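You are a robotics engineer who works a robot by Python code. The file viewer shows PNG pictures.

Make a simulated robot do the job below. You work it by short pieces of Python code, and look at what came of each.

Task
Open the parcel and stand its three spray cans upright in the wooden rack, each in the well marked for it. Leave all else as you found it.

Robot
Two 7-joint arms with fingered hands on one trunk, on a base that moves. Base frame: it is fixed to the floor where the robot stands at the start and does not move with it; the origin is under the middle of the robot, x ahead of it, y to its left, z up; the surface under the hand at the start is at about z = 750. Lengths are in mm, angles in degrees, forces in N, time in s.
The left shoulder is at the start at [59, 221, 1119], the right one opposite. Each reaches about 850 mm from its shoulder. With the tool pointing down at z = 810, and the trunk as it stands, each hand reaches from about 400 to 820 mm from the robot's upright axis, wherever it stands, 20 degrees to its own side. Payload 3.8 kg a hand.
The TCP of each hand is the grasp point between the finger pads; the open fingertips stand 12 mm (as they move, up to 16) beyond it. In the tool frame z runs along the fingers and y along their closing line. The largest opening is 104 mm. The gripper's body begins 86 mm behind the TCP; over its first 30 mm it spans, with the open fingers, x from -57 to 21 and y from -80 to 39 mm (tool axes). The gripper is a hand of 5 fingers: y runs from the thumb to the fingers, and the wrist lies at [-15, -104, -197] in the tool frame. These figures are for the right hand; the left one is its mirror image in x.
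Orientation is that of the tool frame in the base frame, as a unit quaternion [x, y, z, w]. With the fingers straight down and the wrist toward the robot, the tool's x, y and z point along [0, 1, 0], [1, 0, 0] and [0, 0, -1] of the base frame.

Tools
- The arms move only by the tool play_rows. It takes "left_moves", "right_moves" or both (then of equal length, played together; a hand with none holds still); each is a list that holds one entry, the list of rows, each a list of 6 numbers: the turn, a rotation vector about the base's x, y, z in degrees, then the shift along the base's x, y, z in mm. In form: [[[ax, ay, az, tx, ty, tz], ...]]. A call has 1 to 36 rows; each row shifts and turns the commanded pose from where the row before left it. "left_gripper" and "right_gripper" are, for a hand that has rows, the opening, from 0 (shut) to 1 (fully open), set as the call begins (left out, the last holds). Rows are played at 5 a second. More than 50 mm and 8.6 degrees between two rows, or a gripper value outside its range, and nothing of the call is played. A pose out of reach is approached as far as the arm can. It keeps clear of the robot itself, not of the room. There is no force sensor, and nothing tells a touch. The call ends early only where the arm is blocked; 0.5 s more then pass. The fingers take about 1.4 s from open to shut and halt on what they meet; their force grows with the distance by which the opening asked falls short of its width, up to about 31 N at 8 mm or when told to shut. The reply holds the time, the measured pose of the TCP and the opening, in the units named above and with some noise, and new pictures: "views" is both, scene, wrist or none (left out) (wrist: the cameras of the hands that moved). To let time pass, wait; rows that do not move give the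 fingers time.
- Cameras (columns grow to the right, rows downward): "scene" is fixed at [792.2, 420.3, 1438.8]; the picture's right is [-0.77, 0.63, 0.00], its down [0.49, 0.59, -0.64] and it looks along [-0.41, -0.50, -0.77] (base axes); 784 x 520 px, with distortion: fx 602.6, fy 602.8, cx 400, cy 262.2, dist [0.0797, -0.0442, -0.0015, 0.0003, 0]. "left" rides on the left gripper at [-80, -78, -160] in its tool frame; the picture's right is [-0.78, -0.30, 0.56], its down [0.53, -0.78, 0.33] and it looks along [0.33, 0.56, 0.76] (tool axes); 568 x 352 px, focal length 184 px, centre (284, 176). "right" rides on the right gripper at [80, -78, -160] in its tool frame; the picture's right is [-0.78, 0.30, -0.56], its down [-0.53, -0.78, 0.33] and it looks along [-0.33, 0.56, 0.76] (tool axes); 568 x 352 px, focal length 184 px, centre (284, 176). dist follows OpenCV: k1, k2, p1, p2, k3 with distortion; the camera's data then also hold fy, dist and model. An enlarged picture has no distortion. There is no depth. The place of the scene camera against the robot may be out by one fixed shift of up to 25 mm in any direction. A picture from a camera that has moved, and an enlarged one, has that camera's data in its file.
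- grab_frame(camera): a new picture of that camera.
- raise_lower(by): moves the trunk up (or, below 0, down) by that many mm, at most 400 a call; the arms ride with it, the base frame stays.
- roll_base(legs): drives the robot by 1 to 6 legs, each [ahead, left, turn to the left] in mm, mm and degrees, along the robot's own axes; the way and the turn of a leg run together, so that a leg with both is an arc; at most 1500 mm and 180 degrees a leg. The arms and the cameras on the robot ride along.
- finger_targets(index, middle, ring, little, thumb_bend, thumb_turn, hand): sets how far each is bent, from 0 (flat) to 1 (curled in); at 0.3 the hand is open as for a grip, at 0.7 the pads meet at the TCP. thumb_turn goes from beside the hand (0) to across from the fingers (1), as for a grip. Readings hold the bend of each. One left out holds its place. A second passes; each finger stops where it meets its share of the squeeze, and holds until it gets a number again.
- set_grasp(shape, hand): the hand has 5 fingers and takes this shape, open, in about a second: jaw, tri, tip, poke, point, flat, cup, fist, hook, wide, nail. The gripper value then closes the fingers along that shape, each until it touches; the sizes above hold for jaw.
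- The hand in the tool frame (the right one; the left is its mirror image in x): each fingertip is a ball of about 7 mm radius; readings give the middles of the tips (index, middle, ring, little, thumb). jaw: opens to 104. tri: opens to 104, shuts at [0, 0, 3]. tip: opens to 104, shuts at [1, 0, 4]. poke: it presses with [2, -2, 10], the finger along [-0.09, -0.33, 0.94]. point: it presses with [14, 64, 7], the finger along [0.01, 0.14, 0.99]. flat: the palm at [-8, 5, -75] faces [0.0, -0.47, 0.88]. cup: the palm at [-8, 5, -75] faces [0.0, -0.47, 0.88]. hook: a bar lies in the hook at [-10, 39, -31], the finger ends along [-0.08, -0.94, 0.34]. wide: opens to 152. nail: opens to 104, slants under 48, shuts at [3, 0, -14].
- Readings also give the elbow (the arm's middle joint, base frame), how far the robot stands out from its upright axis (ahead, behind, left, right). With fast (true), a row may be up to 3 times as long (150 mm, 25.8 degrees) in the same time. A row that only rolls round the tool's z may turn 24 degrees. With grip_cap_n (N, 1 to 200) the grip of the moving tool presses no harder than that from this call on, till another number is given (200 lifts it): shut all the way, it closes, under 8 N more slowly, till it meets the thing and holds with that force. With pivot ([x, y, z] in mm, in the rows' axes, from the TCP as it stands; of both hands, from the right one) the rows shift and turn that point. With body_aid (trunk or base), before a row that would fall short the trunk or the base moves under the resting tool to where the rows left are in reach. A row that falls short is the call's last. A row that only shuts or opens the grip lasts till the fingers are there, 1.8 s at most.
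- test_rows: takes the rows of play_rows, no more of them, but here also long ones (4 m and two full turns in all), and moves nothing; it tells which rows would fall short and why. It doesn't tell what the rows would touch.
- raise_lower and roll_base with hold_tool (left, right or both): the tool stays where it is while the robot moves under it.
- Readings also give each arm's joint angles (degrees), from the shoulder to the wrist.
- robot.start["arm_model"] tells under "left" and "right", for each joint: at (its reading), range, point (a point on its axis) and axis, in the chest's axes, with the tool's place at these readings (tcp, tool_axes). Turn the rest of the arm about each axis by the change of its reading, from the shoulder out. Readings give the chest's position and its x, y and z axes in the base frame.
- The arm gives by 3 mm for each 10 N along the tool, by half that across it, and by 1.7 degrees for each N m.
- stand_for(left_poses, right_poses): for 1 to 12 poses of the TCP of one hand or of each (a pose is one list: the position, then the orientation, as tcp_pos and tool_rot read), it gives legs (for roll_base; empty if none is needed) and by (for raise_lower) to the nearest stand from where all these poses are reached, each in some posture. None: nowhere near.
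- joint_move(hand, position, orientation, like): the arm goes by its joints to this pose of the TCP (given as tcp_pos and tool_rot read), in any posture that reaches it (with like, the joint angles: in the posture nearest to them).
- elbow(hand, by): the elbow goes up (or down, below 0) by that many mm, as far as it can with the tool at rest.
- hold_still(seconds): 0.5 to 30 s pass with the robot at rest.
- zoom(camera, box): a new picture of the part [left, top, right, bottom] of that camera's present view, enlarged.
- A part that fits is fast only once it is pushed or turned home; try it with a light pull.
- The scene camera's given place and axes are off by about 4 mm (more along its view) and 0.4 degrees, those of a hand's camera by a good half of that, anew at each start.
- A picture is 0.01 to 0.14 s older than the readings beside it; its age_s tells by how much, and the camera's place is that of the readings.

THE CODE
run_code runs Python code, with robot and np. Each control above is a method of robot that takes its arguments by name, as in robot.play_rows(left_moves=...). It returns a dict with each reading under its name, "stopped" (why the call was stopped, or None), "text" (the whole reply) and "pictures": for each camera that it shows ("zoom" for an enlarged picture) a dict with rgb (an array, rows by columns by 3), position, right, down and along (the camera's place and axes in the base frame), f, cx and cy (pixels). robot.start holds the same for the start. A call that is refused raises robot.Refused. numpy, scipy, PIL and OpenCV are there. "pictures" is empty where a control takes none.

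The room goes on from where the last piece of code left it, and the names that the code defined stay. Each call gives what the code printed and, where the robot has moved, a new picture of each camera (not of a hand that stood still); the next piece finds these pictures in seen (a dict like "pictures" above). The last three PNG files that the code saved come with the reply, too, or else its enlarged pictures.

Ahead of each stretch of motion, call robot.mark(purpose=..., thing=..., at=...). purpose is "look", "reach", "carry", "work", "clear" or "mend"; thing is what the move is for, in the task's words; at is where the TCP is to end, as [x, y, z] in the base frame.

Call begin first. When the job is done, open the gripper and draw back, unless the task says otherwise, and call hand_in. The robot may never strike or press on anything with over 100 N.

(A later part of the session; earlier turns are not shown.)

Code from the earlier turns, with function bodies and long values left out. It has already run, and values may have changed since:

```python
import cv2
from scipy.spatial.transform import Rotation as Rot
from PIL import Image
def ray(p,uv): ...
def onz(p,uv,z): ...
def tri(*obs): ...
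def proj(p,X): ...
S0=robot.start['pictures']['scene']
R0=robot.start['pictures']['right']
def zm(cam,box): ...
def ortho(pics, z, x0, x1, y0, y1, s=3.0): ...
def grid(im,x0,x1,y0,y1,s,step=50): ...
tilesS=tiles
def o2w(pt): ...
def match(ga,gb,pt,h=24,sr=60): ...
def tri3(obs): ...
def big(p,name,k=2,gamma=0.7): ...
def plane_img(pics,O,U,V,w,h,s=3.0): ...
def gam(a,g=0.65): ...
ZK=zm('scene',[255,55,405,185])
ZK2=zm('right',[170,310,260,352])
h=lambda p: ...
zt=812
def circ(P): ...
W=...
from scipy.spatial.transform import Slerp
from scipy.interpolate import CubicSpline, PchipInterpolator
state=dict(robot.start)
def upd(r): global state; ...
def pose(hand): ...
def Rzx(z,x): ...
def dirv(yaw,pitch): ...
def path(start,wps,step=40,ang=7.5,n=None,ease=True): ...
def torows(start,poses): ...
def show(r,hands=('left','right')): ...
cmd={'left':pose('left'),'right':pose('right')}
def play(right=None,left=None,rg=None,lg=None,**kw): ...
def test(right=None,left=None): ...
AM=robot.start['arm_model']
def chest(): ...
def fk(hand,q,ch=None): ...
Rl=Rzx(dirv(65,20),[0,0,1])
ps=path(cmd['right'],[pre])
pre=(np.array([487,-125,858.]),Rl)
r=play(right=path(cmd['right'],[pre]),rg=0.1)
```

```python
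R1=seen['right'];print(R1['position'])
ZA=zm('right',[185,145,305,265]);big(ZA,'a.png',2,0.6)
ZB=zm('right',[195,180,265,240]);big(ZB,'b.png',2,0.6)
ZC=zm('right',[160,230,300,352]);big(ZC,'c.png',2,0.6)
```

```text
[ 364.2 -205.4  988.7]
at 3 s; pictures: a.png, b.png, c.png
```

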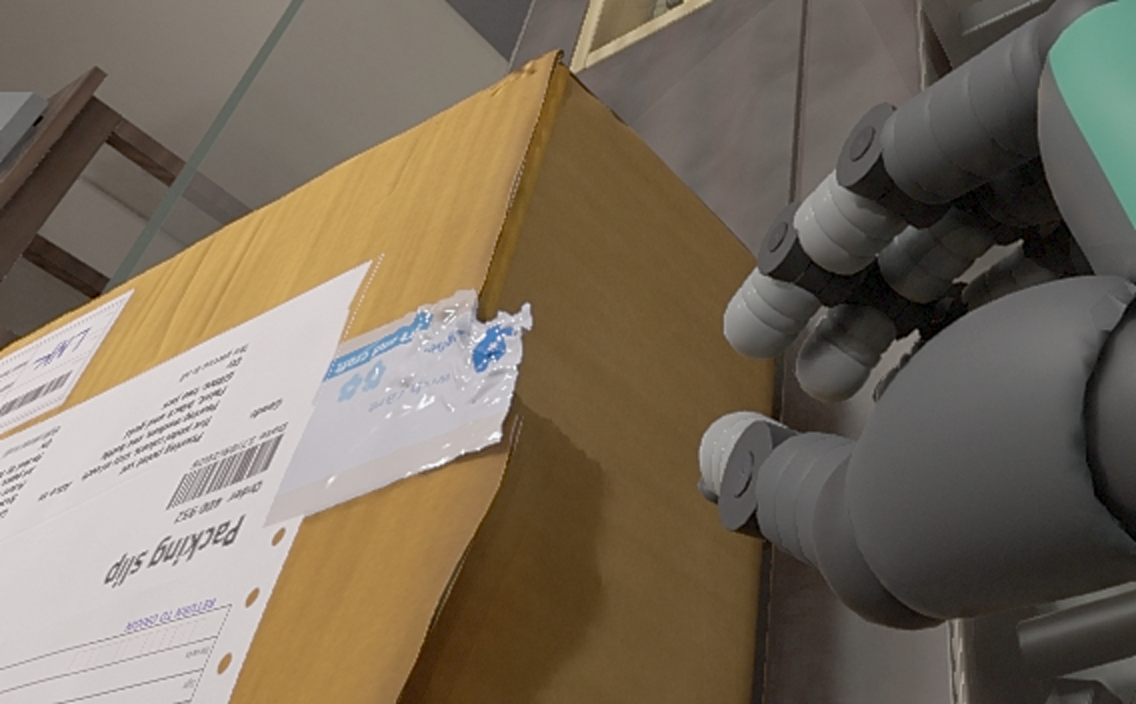

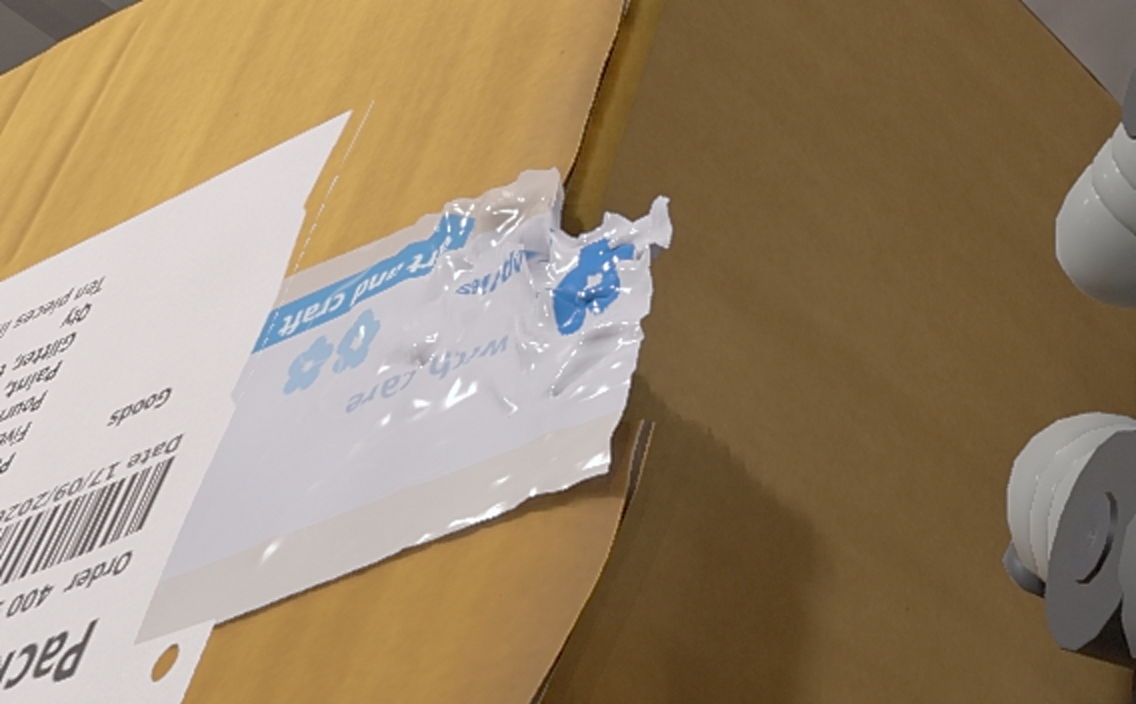

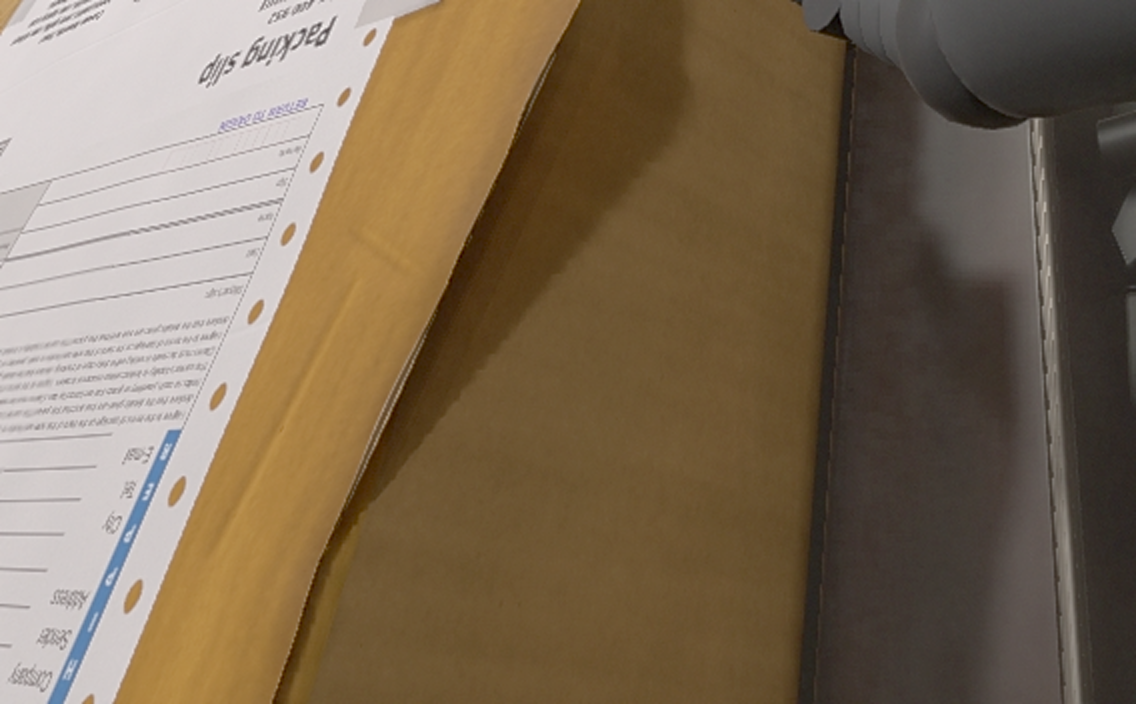

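```python
def rayP(p,uv):
    o,d=ray(p,uv);return (o,o+d*100)
def T3(*obs):
    X,rs=tri3(list(obs));return X.round(1),[round(float(np.linalg.norm(e)),1) for e in rs]
print('tape near corner',T3((R0['position'],o2w((1250,698))),rayP(ZB,h((608,472)))))
print('tape far tip',T3((R0['position'],o2w((1262,602))),rayP(ZB,h((668,205)))))
print('slip corner',T3((R0['position'],o2w((1063,441))),rayP(ZB,h((351,111)))))
print('hole',T3((R0['position'],o2w((1065,689))),rayP(ZB,h((165,663)))))
print('FR corner',T3((R0['position'],o2w((1227,270))),rayP(ZA,h((560,52)))))
for p in [(650,425),(625,515),(600,590),(535,700)]: print('lip',onz(ZB,h(p),868))
for p in [(555,55),(470,240),(350,500),(275,700)]: print('lip',onz(ZC,h(p),869))
for p in [(843,45),(822,400),(797,700)]: print('wall bottom',onz(ZC,h(p),750))
for p in [(372,510),(312,700)]: print('wall top',onz(ZC,h(p),864))
for p in [(570,75),(497,305)]: print('wall top',onz(ZA,h(p),864))
im=ortho([R1,ZA,ZC,ZB],870,340,660,-110,60,4)
Image.fromarray(grid(gam(im),340,660,-110,60,4,20)).save('a.png')
```

```text
tape near corner (array([486.7, -76.8, 874.6]), [0.1, 0.1])
tape far tip (array([517.3, -80.5, 875.9]), [0.3, 0.3])
slip corner (array([570.5, -15.8, 874. ]), [0.0, 0.0])
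hole (array([489.7, -16.7, 874.7]), [0.2, 0.2])
FR corner (array([628.2, -68.6, 870.2]), [0.6, 0.6])
lip [497.2 -74.2 868. ]
lip [487.4 -72.8 868. ]
lip [480.  -71.1 868. ]
lip [471.1 -65.1 868. ]
lip [470.  -67.1 869. ]
lip [441.2 -55.  869. ]
lip [408.9 -41.2 869. ]
lip [388.3 -36.3 869. ]
wall bottom [533.2 -52.9 750. ]
wall bottom [444.9 -43.1 750. ]
wall bottom [394.4 -35.7 750. ]
wall top [408.6 -40.1 864. ]
wall top [388.5 -37.2 864. ]
wall top [624.1 -67.3 864. ]
wall top [540.3 -55.8 864. ]
at 3 s; pictures: a.png
```

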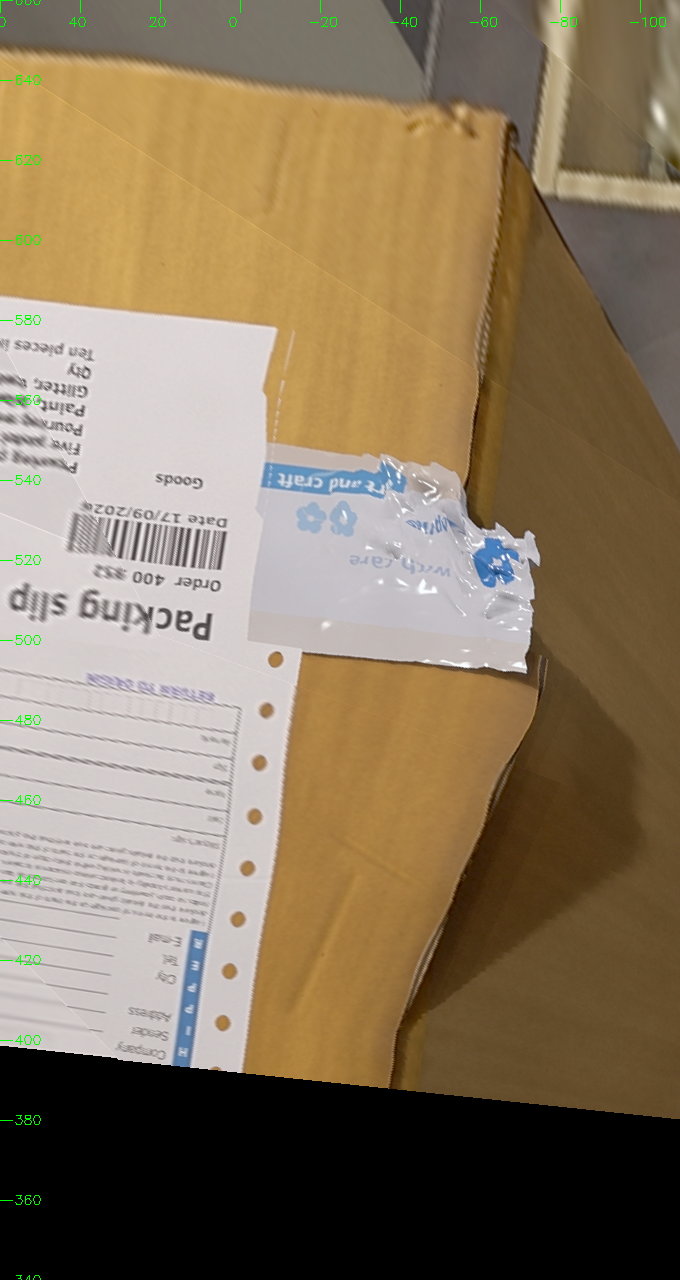

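```python
Rl2=Rzx(dirv(80,17),[0,0,1])
r=play(right=path(cmd['right'],[(np.array([479,-95,846.]),Rzx(dirv(76,18),[0,0,1])),(np.array([476,-64,845.]),Rl2)],step=22,ang=5),rg=0.02)
R2=robot.grab_frame(camera='right')['pictures']['right']
robot.mark(purpose='work',thing='parcel flap',at=[474,-63,880])
r=play(right=path(cmd['right'],[(np.array([474,-63,880.]),Rl2)],step=10))
big(R2,'a.png',2,0.8)
```

```text
right err [-1.  -1.8  0.7] 0.3
t 4.4 stopped None
right [475.0, -65.8, 845.7] [0.614, 0.518, 0.457, -0.383] open 0.2 q [-3.6, 21.6, -7.5, 119.9, 64.3, -35.4, 34.4] elbow [23.1, -322.7, 849.2]
right err [-0.7 -0.1  0.3] 0.3
t 5.9 stopped None
right [473.3, -63.1, 880.3] [0.614, 0.518, 0.457, -0.383] open 2.3 q [-2.5, 21.1, -6.0, 124.8, 59.0, -39.8, 41.8] elbow [31.3, -320.9, 845.0]
at 6 s; pictures: scene, right, a.png
```

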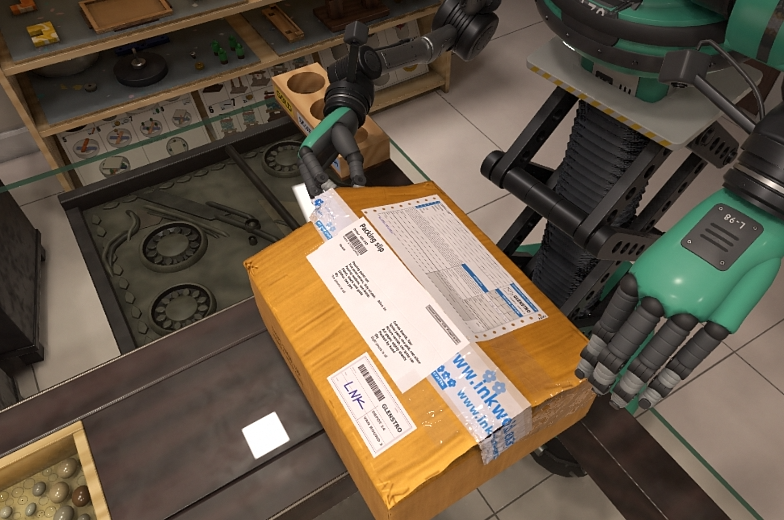

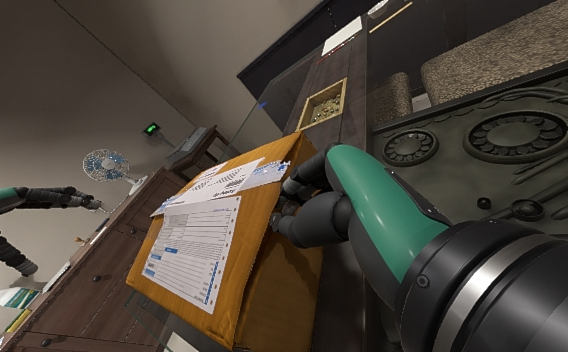

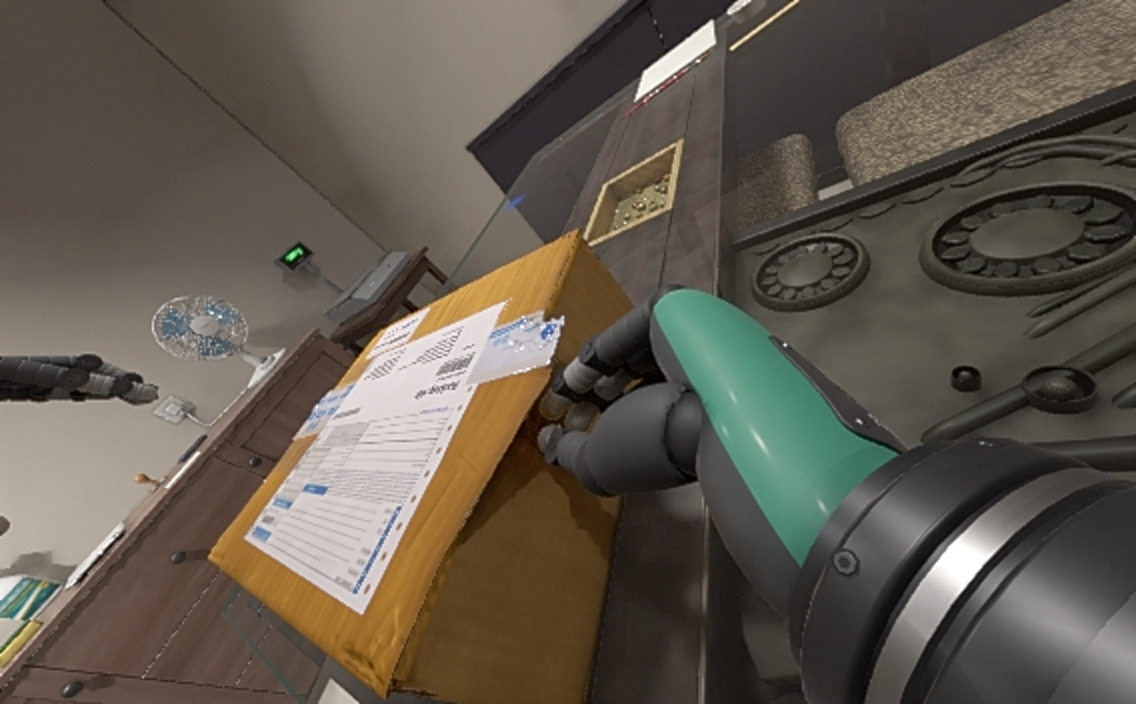

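```python
Z1=zm('scene',[400,320,600,500]);big(Z1,'a.png',1.5,0.8)
Z2=zm('scene',[270,160,440,300]);big(Z2,'b.png',1.5,0.8)
Z3=zm('right',[140,130,320,260]);big(Z3,'c.png',2,0.7)
```

```text
at 6 s; pictures: a.png, b.png, c.png
```

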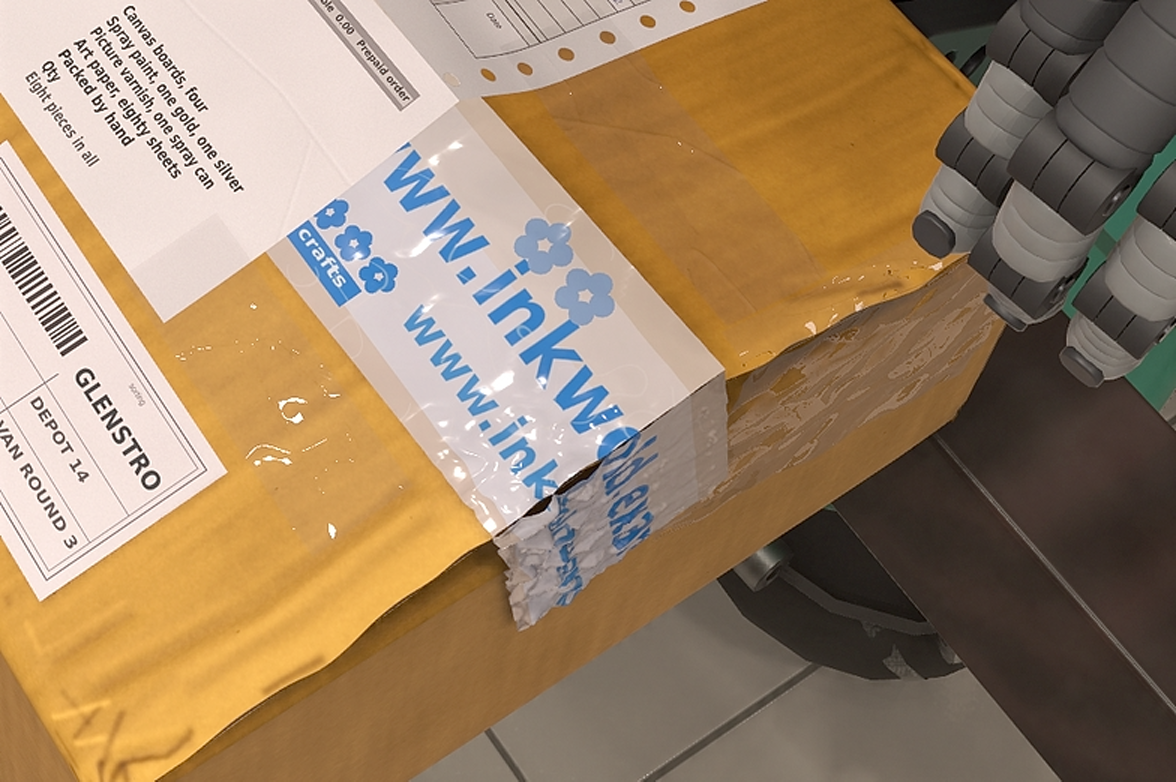

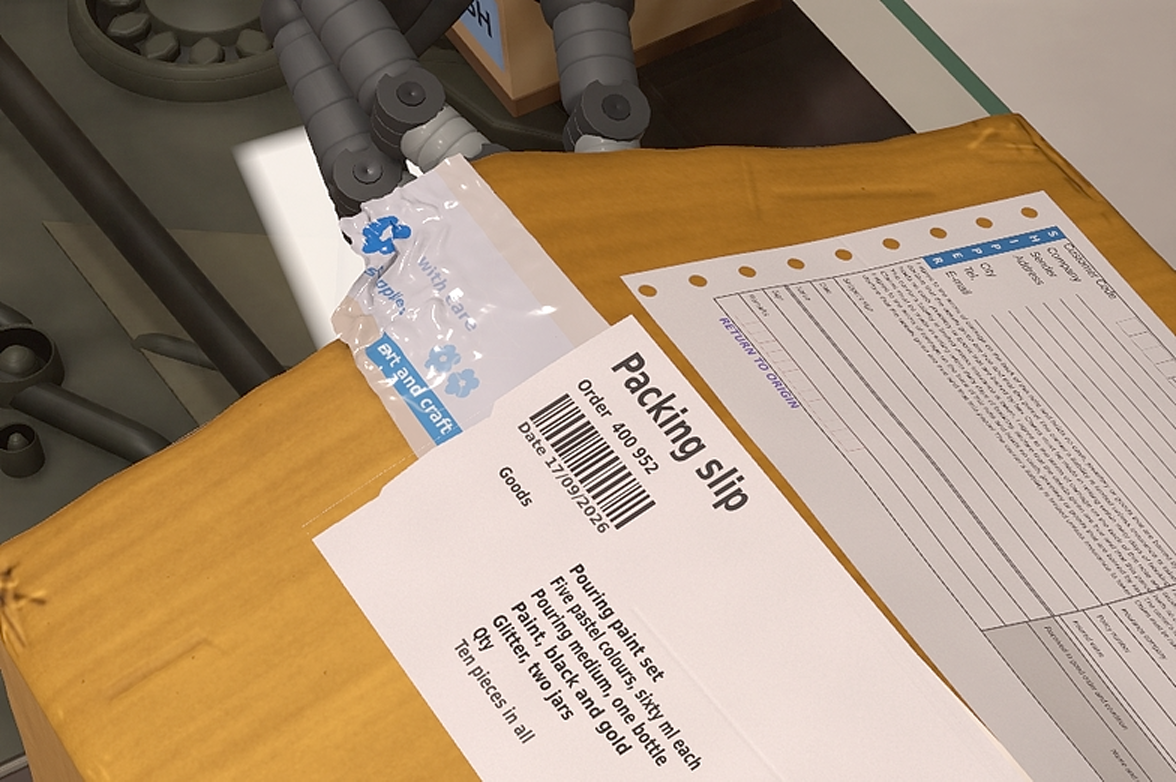

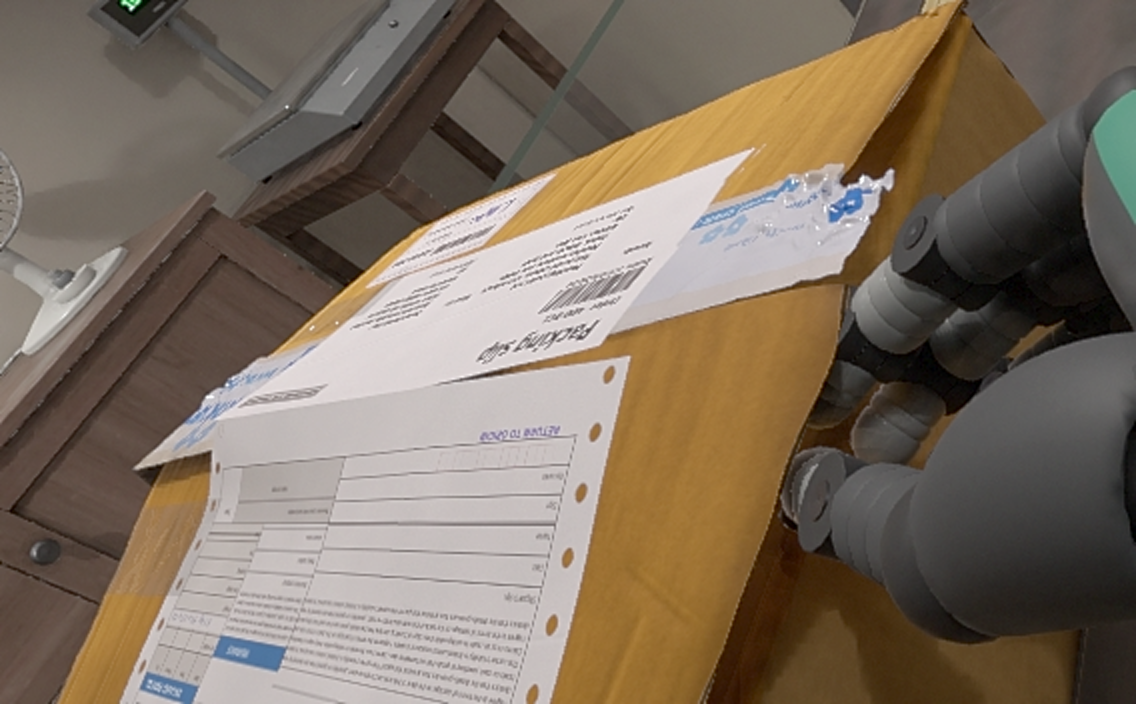

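```python
k=lambda p,s:(p[0]/s,p[1]/s)
for n,a,b in [('tape near corner',(Z2,k((460,154),1.5)),(Z3,k((840,273),2))),('slip near right',(Z2,k((631,316),1.5)),(Z3,k((602,346),2))),('slip far right',(Z2,k((312,537),1.5)),(Z3,k((753,149),2))),
  ('note corner',(Z2,k((621,276),1.5)),(Z3,k((630,356),2))),('hole1',(Z2,k((648,290),1.5)),(Z3,k((608,374),2))),('hole4',(Z2,k((795,263),1.5)),(Z3,k((568,557),2))),('tape near left',(Z1,k((724,371),1.5)),(Z3,k((135,468),2))),
  ('left hole2',(Z1,k((488,75),1.5)),(Z3,k((218,468),2))),('left hole3',(Z1,k((525,68),1.5)),(Z3,k((213,505),2)))]:
    print(n,tri(a,b))
# robot trunk plate (scene) at several heights
for z in (800,850,900,950,1000): print(z,onz(S0,(527,65),z),onz(S0,(672,148),z))
print(state['right_fingertips'],state['stands out'])
```

```text
tape near corner (array([494.5, -77.2, 903.4]), [2.9, 2.9])
slip near right (array([496. , -10.3, 904.8]), [2.4, 2.4])
slip far right (array([579.2, -14. , 886.7]), [3.3, 3.3])
note corner (array([490. , -21.9, 904.4]), [2.4, 2.4])
hole1 (array([487.6, -15.3, 903.7]), [2.4, 2.4])
hole4 (array([450.7, -10.1, 893.3]), [1.8, 1.8])
tape near left (array([524.3, 291.6, 904. ]), [0.0, 0.0])
left hole2 (array([508.4, 202. , 901.2]), [0.9, 0.9])
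left hole3 (array([497.3, 203.8, 895.5]), [0.6, 0.6])
800 [ -36.4 -216.7  800. ] [-37.9  97.6 800. ]
850 [  28.5 -166.9  850. ] [ 27.  122.9 850. ]
900 [  93.3 -117.   900. ] [ 92.  148.1 900. ]
950 [158.2 -67.2 950. ] [157.  173.4 950. ]
1000 [ 223.   -17.3 1000. ] [ 222.   198.7 1000. ]
[[6.1, 8.0, 2.1], [-10.7, 8.2, 3.4], [-26.7, 9.5, 0.7], [-43.5, 11.6, -11.2], [0.2, -9.3, 3.4]] [528.0, 317.0, 508.0, 389.0]
at 6 s; pictures: none, as the robot has not moved
```

```python
O=np.array([366,-34,0.]);es=np.array([np.cos(np.radians(7)),-np.sin(np.radians(7)),0]);el=np.array([-es[1],es[0],0]);ez=np.array([0,0,1.])
def B(s,l,z): return O+s*es+l*el+z*ez
def toB(p): d=np.array(p)-O;return np.array([d@es,d@el,d[2]])
# refine the scene camera against hand-camera stereo + fingertips later; here angles only
def stiles(u0,u1,v0,v1):
    t=[robot.grab_frame(camera='scene')['pictures']['scene']]
    for u in range(u0,u1,190):
        for v in range(v0,v1,125):
            t.append(zm('scene',[max(u-4,0),max(min(v-3,388),0),u+196,min(v+130,520)]))
    return t
t1=stiles(230,620,150,520)
def flap(pics,which,a,s=3,zh=871):
    a=np.radians(a)
    if which=='near': return plane_img(pics,B(0,-30,zh),el,es*np.cos(a)+ez*np.sin(a),400,160,s)
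    return plane_img(pics,B(268,-30,zh),el,-es*np.cos(a)+ez*np.sin(a),400,170,s)
for which,rr in(('near',(60,115)),('far',(80,135))):
    ref=cv2.cvtColor(flap(tilesS,which,0),cv2.COLOR_RGB2GRAY).astype(np.float32)
    sc=[];angs=np.arange(6,20,0.25)
    for a in angs:
        g=cv2.cvtColor(flap(t1,which,a),cv2.COLOR_RGB2GRAY).astype(np.float32)
        row=[]
        for l0 in (15,70,130,190,250):
            T=ref[rr[0]*3:rr[1]*3,(l0+30)*3:(l0+90)*3];Wd=g[rr[0]*3-3:rr[1]*3+3,(l0+30)*3-3:(l0+90)*3+3]
            row.append(cv2.matchTemplate(Wd,T,cv2.TM_CCOEFF_NORMED).max())
        sc.append(row)
    sc=np.array(sc);print(which,angs[sc.argmax(0)],(sc.max(0)*100).round())
big(zm('scene',[455,395,555,475]),'a.png',1.5,0.7)
big(zm('right',[250,150,330,225]),'b.png',2,0.6)
```

```text
Traceback (most recent call last):
  File "code21", line 12, in <module>
    t1=stiles(230,620,150,520)
  File "code21", line 10, in stiles
    t.append(zm('scene',[max(u-4,0),max(min(v-3,388),0),u+196,min(v+130,520)]))
             ~~^^^^^^^^^^^^^^^^^^^^^^^^^^^^^^^^^^^^^^^^^^^^^^^^^^^^^^^^^^^^^^^
  File "code4", line 38, in zm
    return robot.zoom(camera=cam,box=box)['pictures']['zoom']
           ~~~~~~~~~~^^^^^^^^^^^^^^^^^^^^
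Refused: 806 is not a number from 0 to 784
at 6 s; pictures: 114_zoom.png, 115_zoom.png, 116_zoom.png
```

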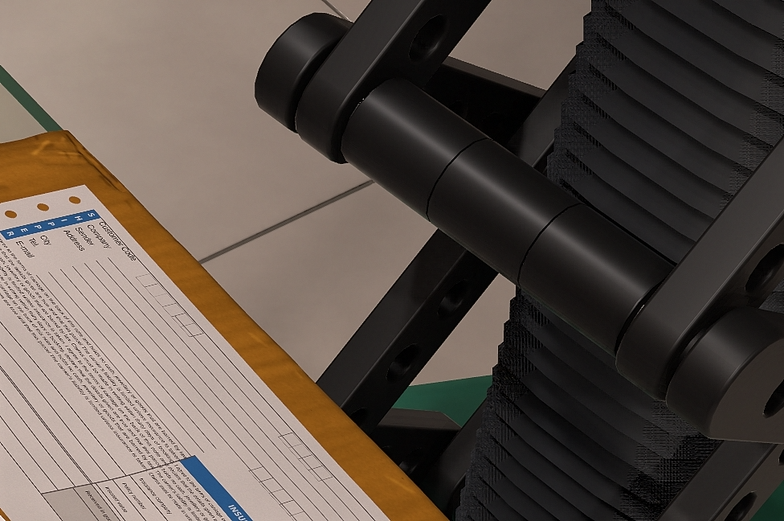

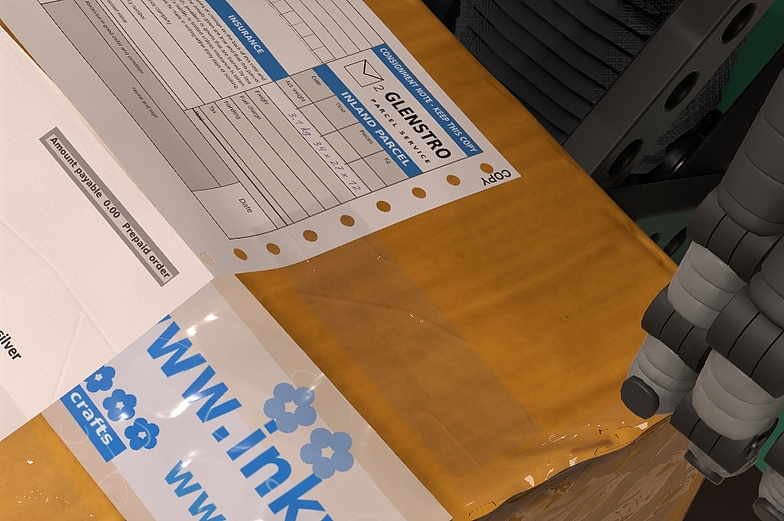

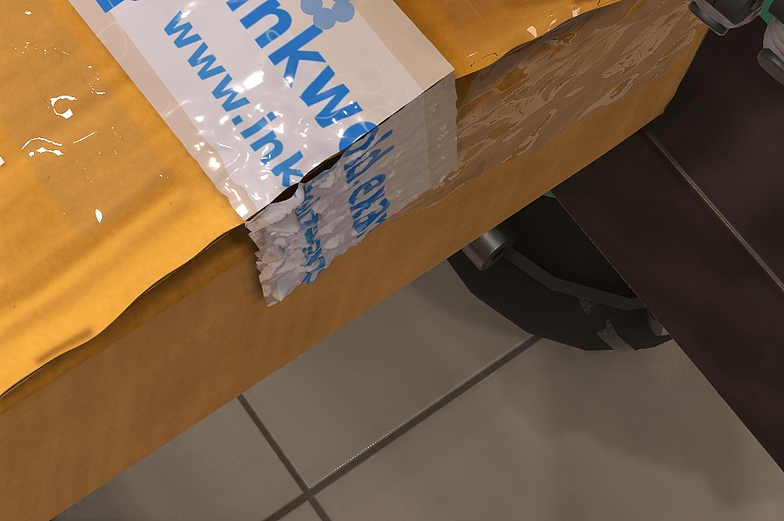

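```python
def stiles(u0,u1,v0,v1):
    t=[robot.grab_frame(camera='scene')['pictures']['scene']]
    for u in range(u0,u1,190):
        for v in range(v0,v1,125):
            t.append(zm('scene',[max(min(u-4,584),0),max(min(v-3,388),0),min(u+196,784),min(v+130,520)]))
    return t
t1=stiles(230,600,150,520)
def flap(pics,which,a,s=3,zh=871):
    a=np.radians(a)
    if which=='near': return plane_img(pics,B(0,-30,zh),el,es*np.cos(a)+ez*np.sin(a),400,160,s)
    return plane_img(pics,B(268,-30,zh),el,-es*np.cos(a)+ez*np.sin(a),400,170,s)
for which,rr in(('near',(60,115)),('far',(80,135))):
    ref=cv2.cvtColor(flap(tilesS[::2]+tilesS[1::2],which,0,2),cv2.COLOR_RGB2GRAY).astype(np.float32)
    sc=[];angs=np.arange(0,20,0.5)
    for a in angs:
        g=cv2.cvtColor(flap(t1,which,a,2),cv2.COLOR_RGB2GRAY).astype(np.float32)
        row=[]
        for l0 in (15,70,130,190,250):
            T=ref[rr[0]*2:rr[1]*2,(l0+30)*2:(l0+90)*2];Wd=g[rr[0]*2-2:rr[1]*2+2,(l0+30)*2-2:(l0+90)*2+2]
            row.append(cv2.matchTemplate(Wd,T,cv2.TM_CCOEFF_NORMED).max())
        sc.append(row)
    sc=np.array(sc);print(which,angs[sc.argmax(0)],(sc.max(0)*100).round())
big(zm('scene',[440,290,580,470]),'a.png',1.7,0.7)
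big(zm('right',[250,150,330,225]),'b.png',2,0.6)
big(zm('right',[115,190,235,300]),'c.png',2,0.6)
```

```text
near [14.5 19.  13.5 13.5 13.5] [76. 36. 59. 44. 92.]
far [12.5 12.5 12.5 12.  12.5] [83. 76. 89. 78. 92.]
at 6 s; pictures: a.png, b.png, c.png
```

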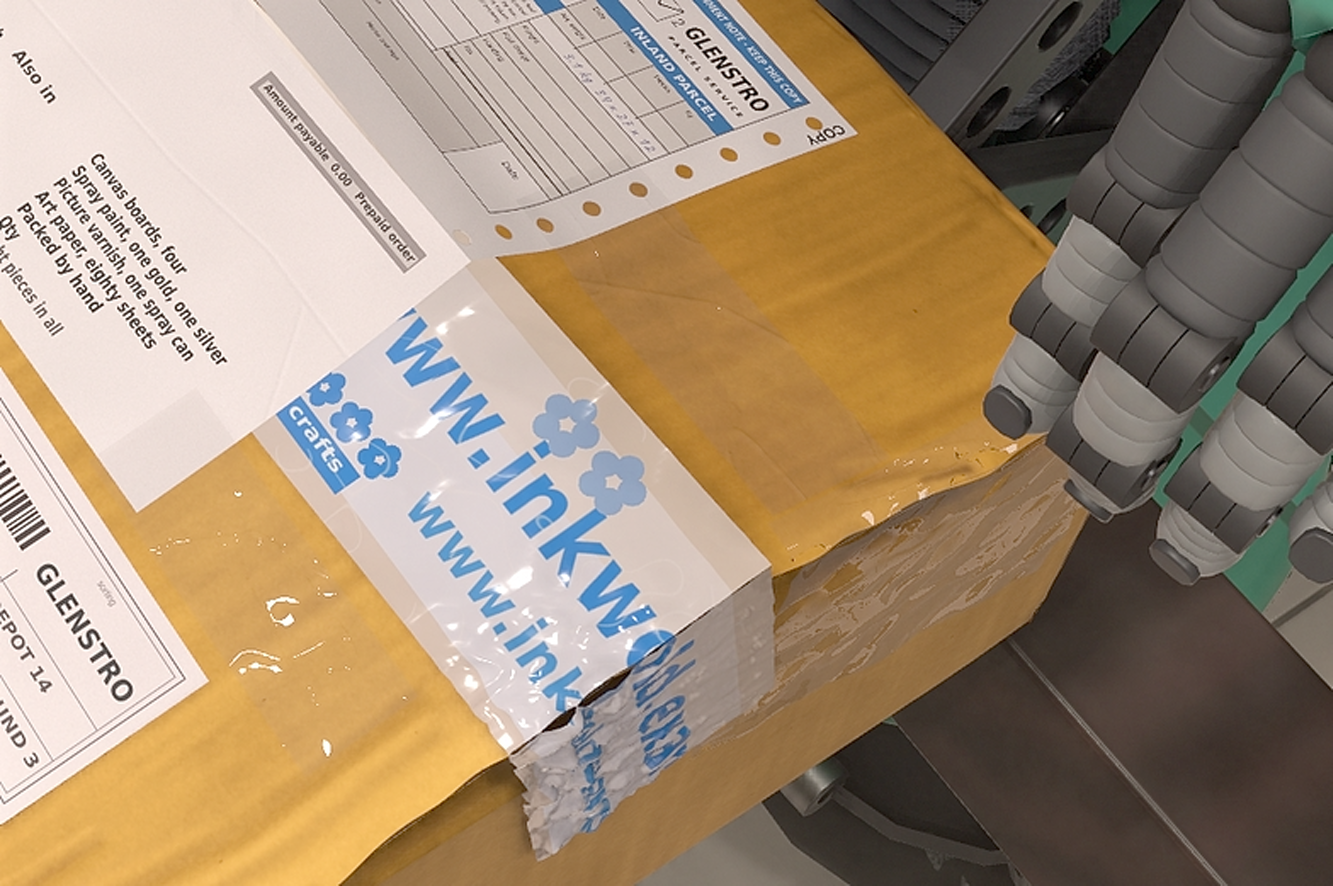

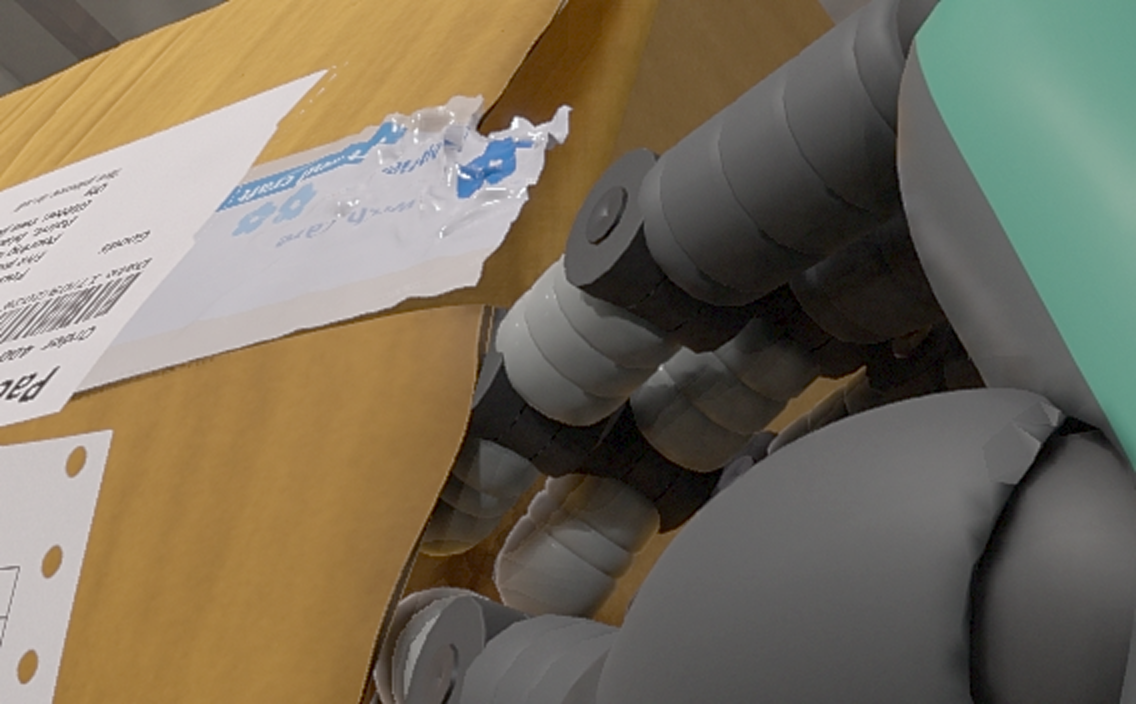

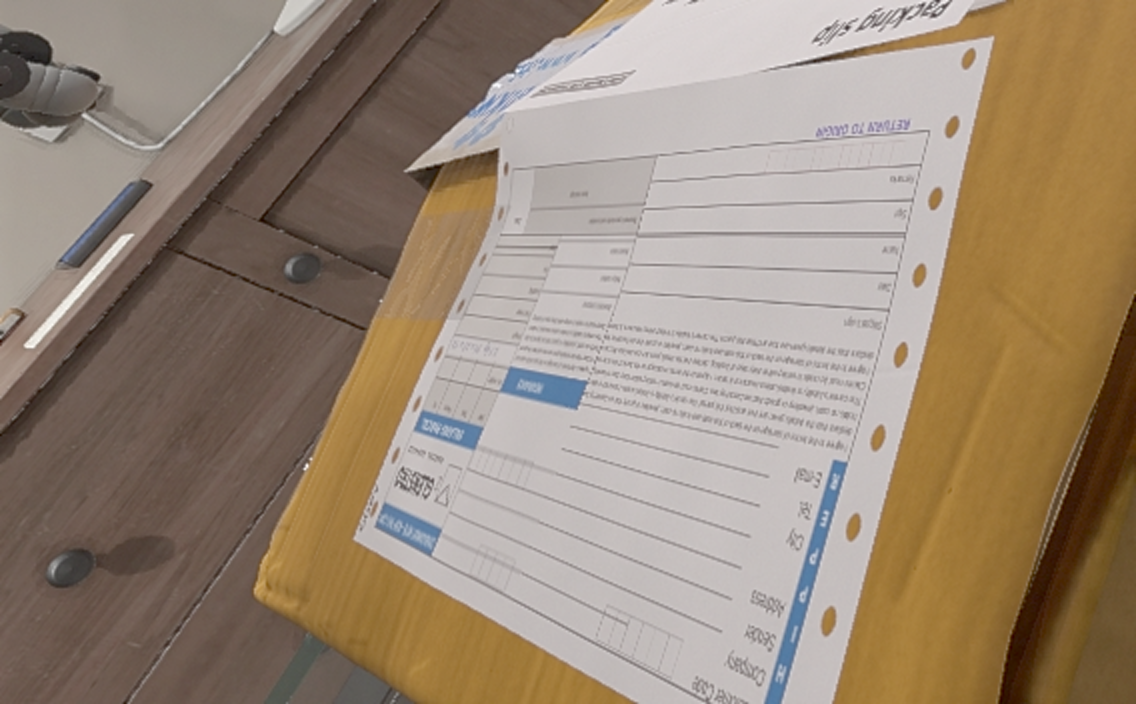

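```python
robot.mark(purpose='work',thing='parcel flaps',at=[float(v) for v in B(128,10,908)])
Ra=Rzx(dirv(85,19),[0,0,1]);Rb=Rzx(dirv(85,24),[0,0,1])
ps=[(B(115,-15.5,883),Rl2),(B(121,-15,886),Rzx(dirv(82,18),[0,0,1])),(B(124,-11,888),Rzx(dirv(84,19),[0,0,1])),(B(124,-4,889),Ra),(B(125,2,892),Ra),(B(126,7,899),Rzx(dirv(85,21),[0,0,1])),(B(128,11,908),Rb)]
r=play(right=ps,rg=0.3)
print(toB(pose('right')[0]),r['right_fingertips'])
```

```text
right err [ 0.2 -2.3 -0.7] 0.4
t 8.2 stopped None
right [494.6, -41.0, 907.3] [0.616, 0.569, 0.401, -0.367] open 30.3 q [10.5, 22.3, -10.7, 123.5, 52.4, -51.1, 49.2] elbow [92.2, -325.5, 847.1]
[128.5   8.7 907.3] [[5.7, 23.1, 3.9], [-10.6, 23.5, 4.7], [-27.4, 22.9, 0.0], [-43.0, 24.7, -11.5], [-0.2, -23.1, 3.2]]
at 8 s; pictures: scene, right
```

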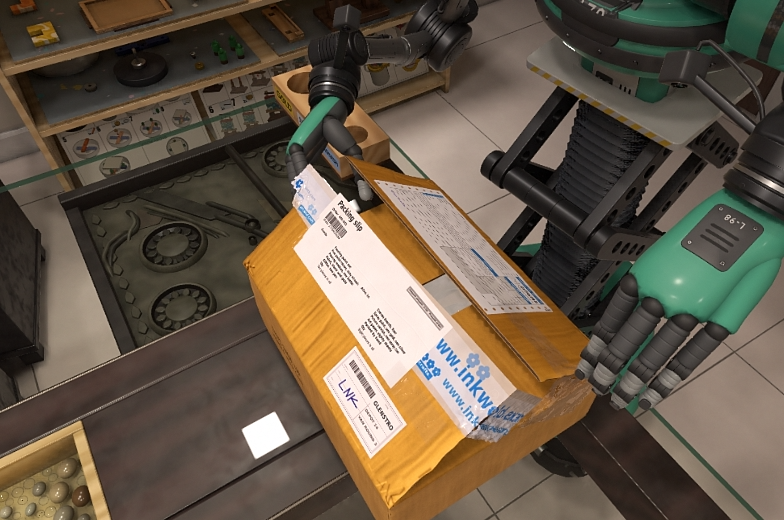

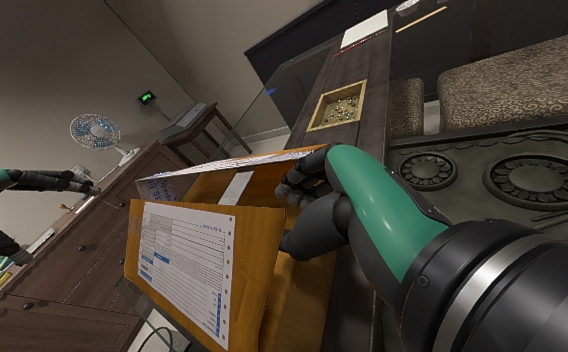

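```python
Z1=zm('scene',[330,150,600,420]);big(Z1,'a.png',2,0.7)
Z3=zm('right',[120,130,340,290]);big(Z3,'b.png',2,0.6)
R3=seen['right']
for p in [(237,172),(253,171),(217,203),(236,204)]: print(toB(onz(R3,p,867)))
S3=seen['scene']
for p in [(425,281),(447,274),(452,314),(471,305)]: print(toB(onz(S3,p,867)))
```

```text
[229.5 188.2 867. ]
[228.  141.6 867. ]
[155.6 191.2 867. ]
[155.6 138.5 867. ]
[101.9 138.6 867. ]
[ 73.2 143.9 867. ]
[102.5 195.5 867. ]
[ 76.4 196.9 867. ]
at 8 s; pictures: a.png, b.png
```

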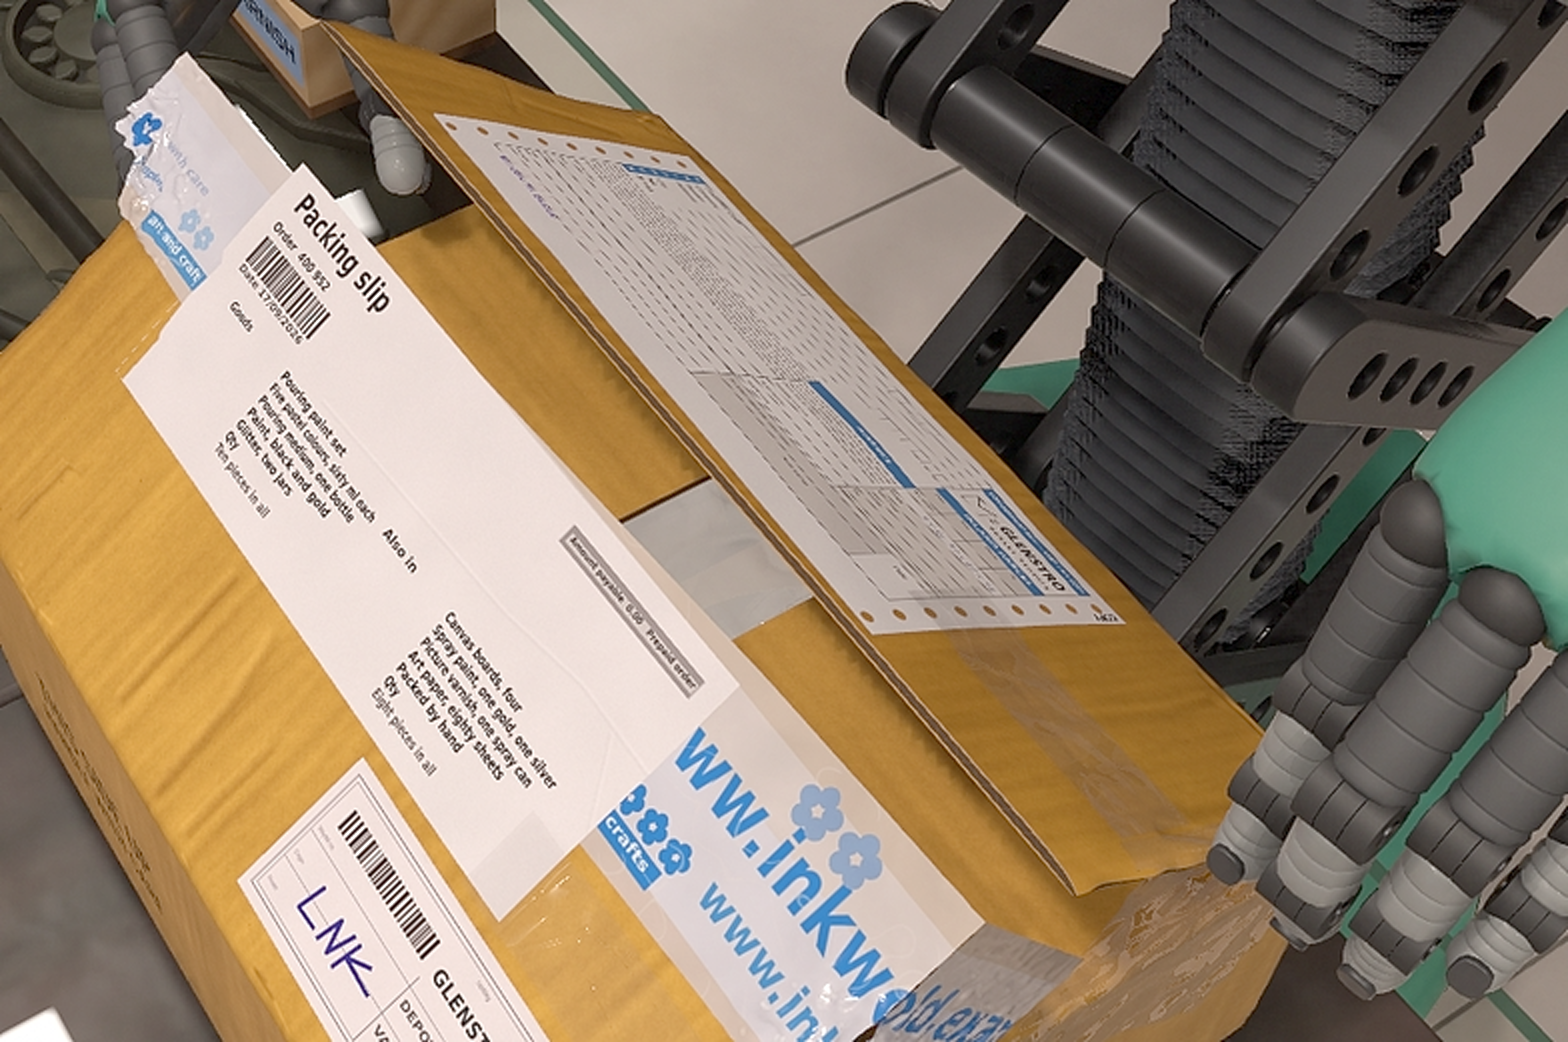

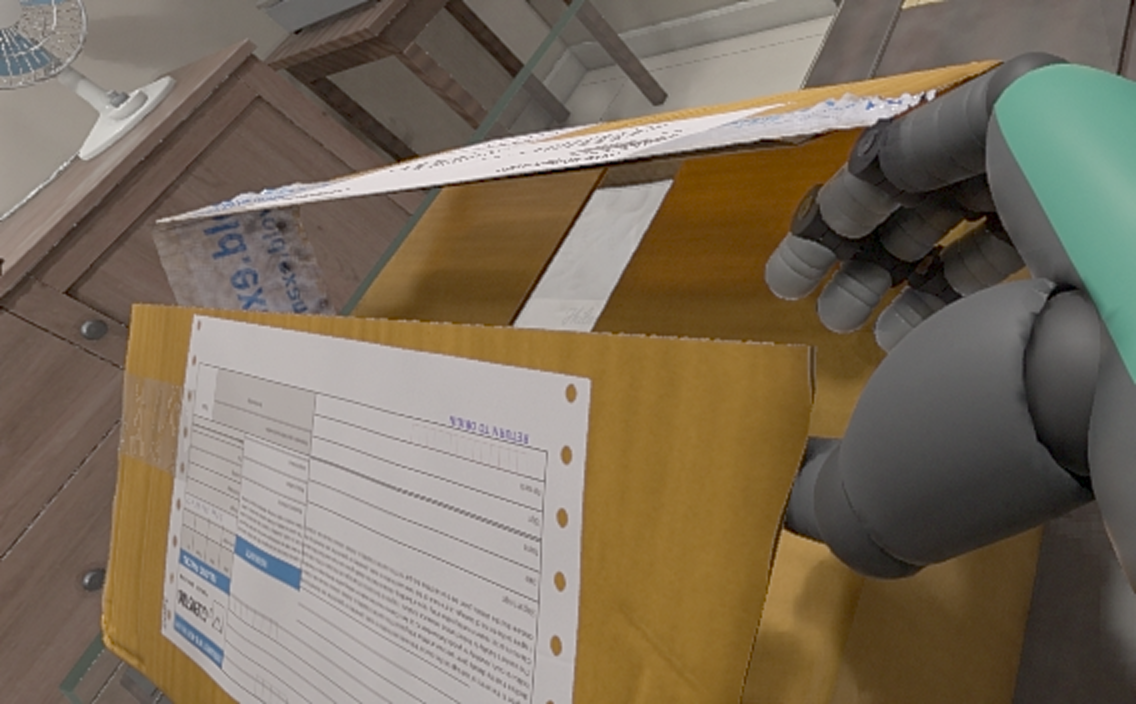

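```python
def RL(p): # left hand: fingers' side toward +s, pointing to the right, pitched down by p
    z=-el*np.cos(np.radians(p))-ez*np.sin(np.radians(p));return Rzx(z,np.cross(es,z))
def RR(p):
    z=el*np.cos(np.radians(p))-ez*np.sin(np.radians(p));return Rzx(z,np.cross(es,z))
print(toB(cmd['left'][0]))
L1=path(cmd['left'],[(B(43,322,1006),RL(88)),(B(44,280,1003),RL(85)),(B(44,272,948),RL(82))],n=11)
R1p=path(cmd['right'],[(B(133,30,938),RR(24))],n=8);R1p+= [R1p[-1]]*3
Lw=[(B(10,274,960),RL(75)),(B(-48,278,975),RL(62)),(B(-107,282,972),RL(48)),(B(-140,285,952),RL(39)),(B(-154,285,931),RL(35))]
Rw=[(B(152,36,960),RR(24)),(B(191,40,982),RR(24)),(B(248,40,977),RR(24)),(B(277,40,958),RR(24)),(B(291,40,936),RR(24))]
L2=path(L1[-1],Lw,n=14);R2p=path(R1p[-1],Rw,n=14)
r=test(right=R1p+R2p,left=L1+L2)
```

```text
[ 43.1 361.3 992.4]
left hand would fall short: row 18, 20 (row 18: joint 4 at its end (1 is at the shoulder); short by 18.0 mm and 4.0 degrees; another posture of the arm reaches the last pose; with body_aid the robot looks for a place from which the rows are in reach)
left fingertips at the last pose, as now bent (base frame): [[304.0, 253.0, 934.0], [306.0, 262.0, 920.0], [309.0, 275.0, 908.0], [309.0, 299.0, 907.0], [188.0, 272.0, 930.0]]
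right fingertips at the last pose, as now bent (base frame): [[683.0, -28.0, 940.0], [682.0, -35.0, 924.0], [680.0, -45.0, 911.0], [680.0, -63.0, 902.0], [636.0, -26.0, 935.0]]
at 8 s; pictures: scene
```

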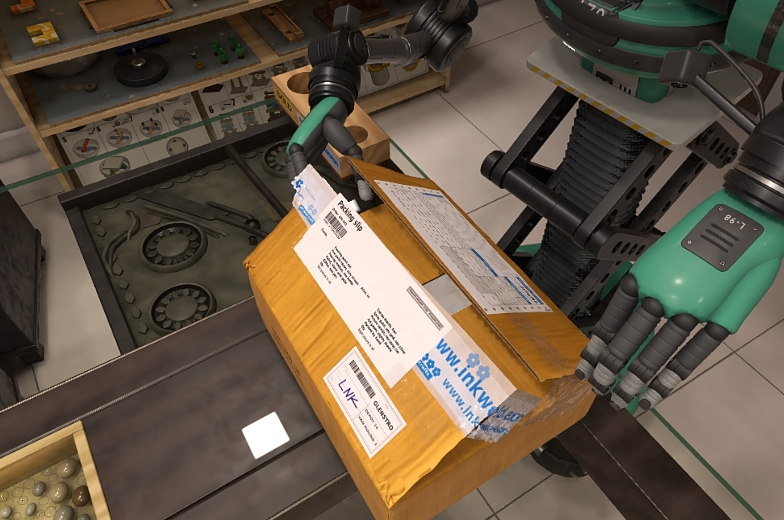

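```python
q=list(state['left_joint angles'])
for e in (2,120,130,137,144):
    q[3]=e;P=fk('left',q)[2];print(e,np.linalg.norm(P[5]-P[1]))
def wrist(hand,ps):
    w=np.array([-15 if hand=='right' else 15,-104,-197.]);sh=fk(hand,state[hand+'_joint angles'])[2][1]
    return np.array([np.linalg.norm(p+R.apply(w)-sh) for p,R in ps]).round()
print(wrist('left',L1+L2))
def yawR(a): return Rot.from_euler('z',a,degrees=True)
def tipL(s,l,z,p,yw=0,g=58):
    R=yawR(yw)*RL(p);return (B(s,l,z)-R.apply([0,g,0]),R)
L1=path(cmd['left'],[(B(43,328,1006),RL(84)),(B(44,290,1004),RL(72)),(B(44,276,951),RL(62))],n=11)
Lw=[tipL(66,280,965,54,-3),tipL(10,284,982,44,-8),tipL(-49,288,978,34,-14),tipL(-81,290,956,30,-18),tipL(-95,290,932,28,-20)]
L2=path(L1[-1],Lw,n=14)
print(wrist('left',L1+L2))
r=test(right=R1p+R2p,left=L1+L2)
```

```text
2 620.9578606341112
120 362.5860728128884
130 317.32972252950964
137 284.2607259849331
144 250.21332124621975
[318. 317. 315. 312. 307. 303. 302. 299. 296. 294. 293. 287. 276. 267. 260. 254. 250. 246. 244. 243. 245. 248. 254. 262. 266.]
[319. 321. 322. 322. 321. 321. 321. 321. 320. 320. 322. 321. 319. 318. 318. 317. 318. 320. 322. 326. 330. 335. 342. 349. 352.]
every row is in reach
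left fingertips at the last pose, as now bent (base frame): [[304.0, 259.0, 936.0], [308.0, 265.0, 920.0], [314.0, 275.0, 907.0], [322.0, 298.0, 903.0], [201.0, 316.0, 931.0]]
right fingertips at the last pose, as now bent (base frame): [[683.0, -28.0, 940.0], [682.0, -35.0, 924.0], [680.0, -45.0, 911.0], [680.0, -63.0, 902.0], [636.0, -26.0, 935.0]]
at 8 s; pictures: scene
```

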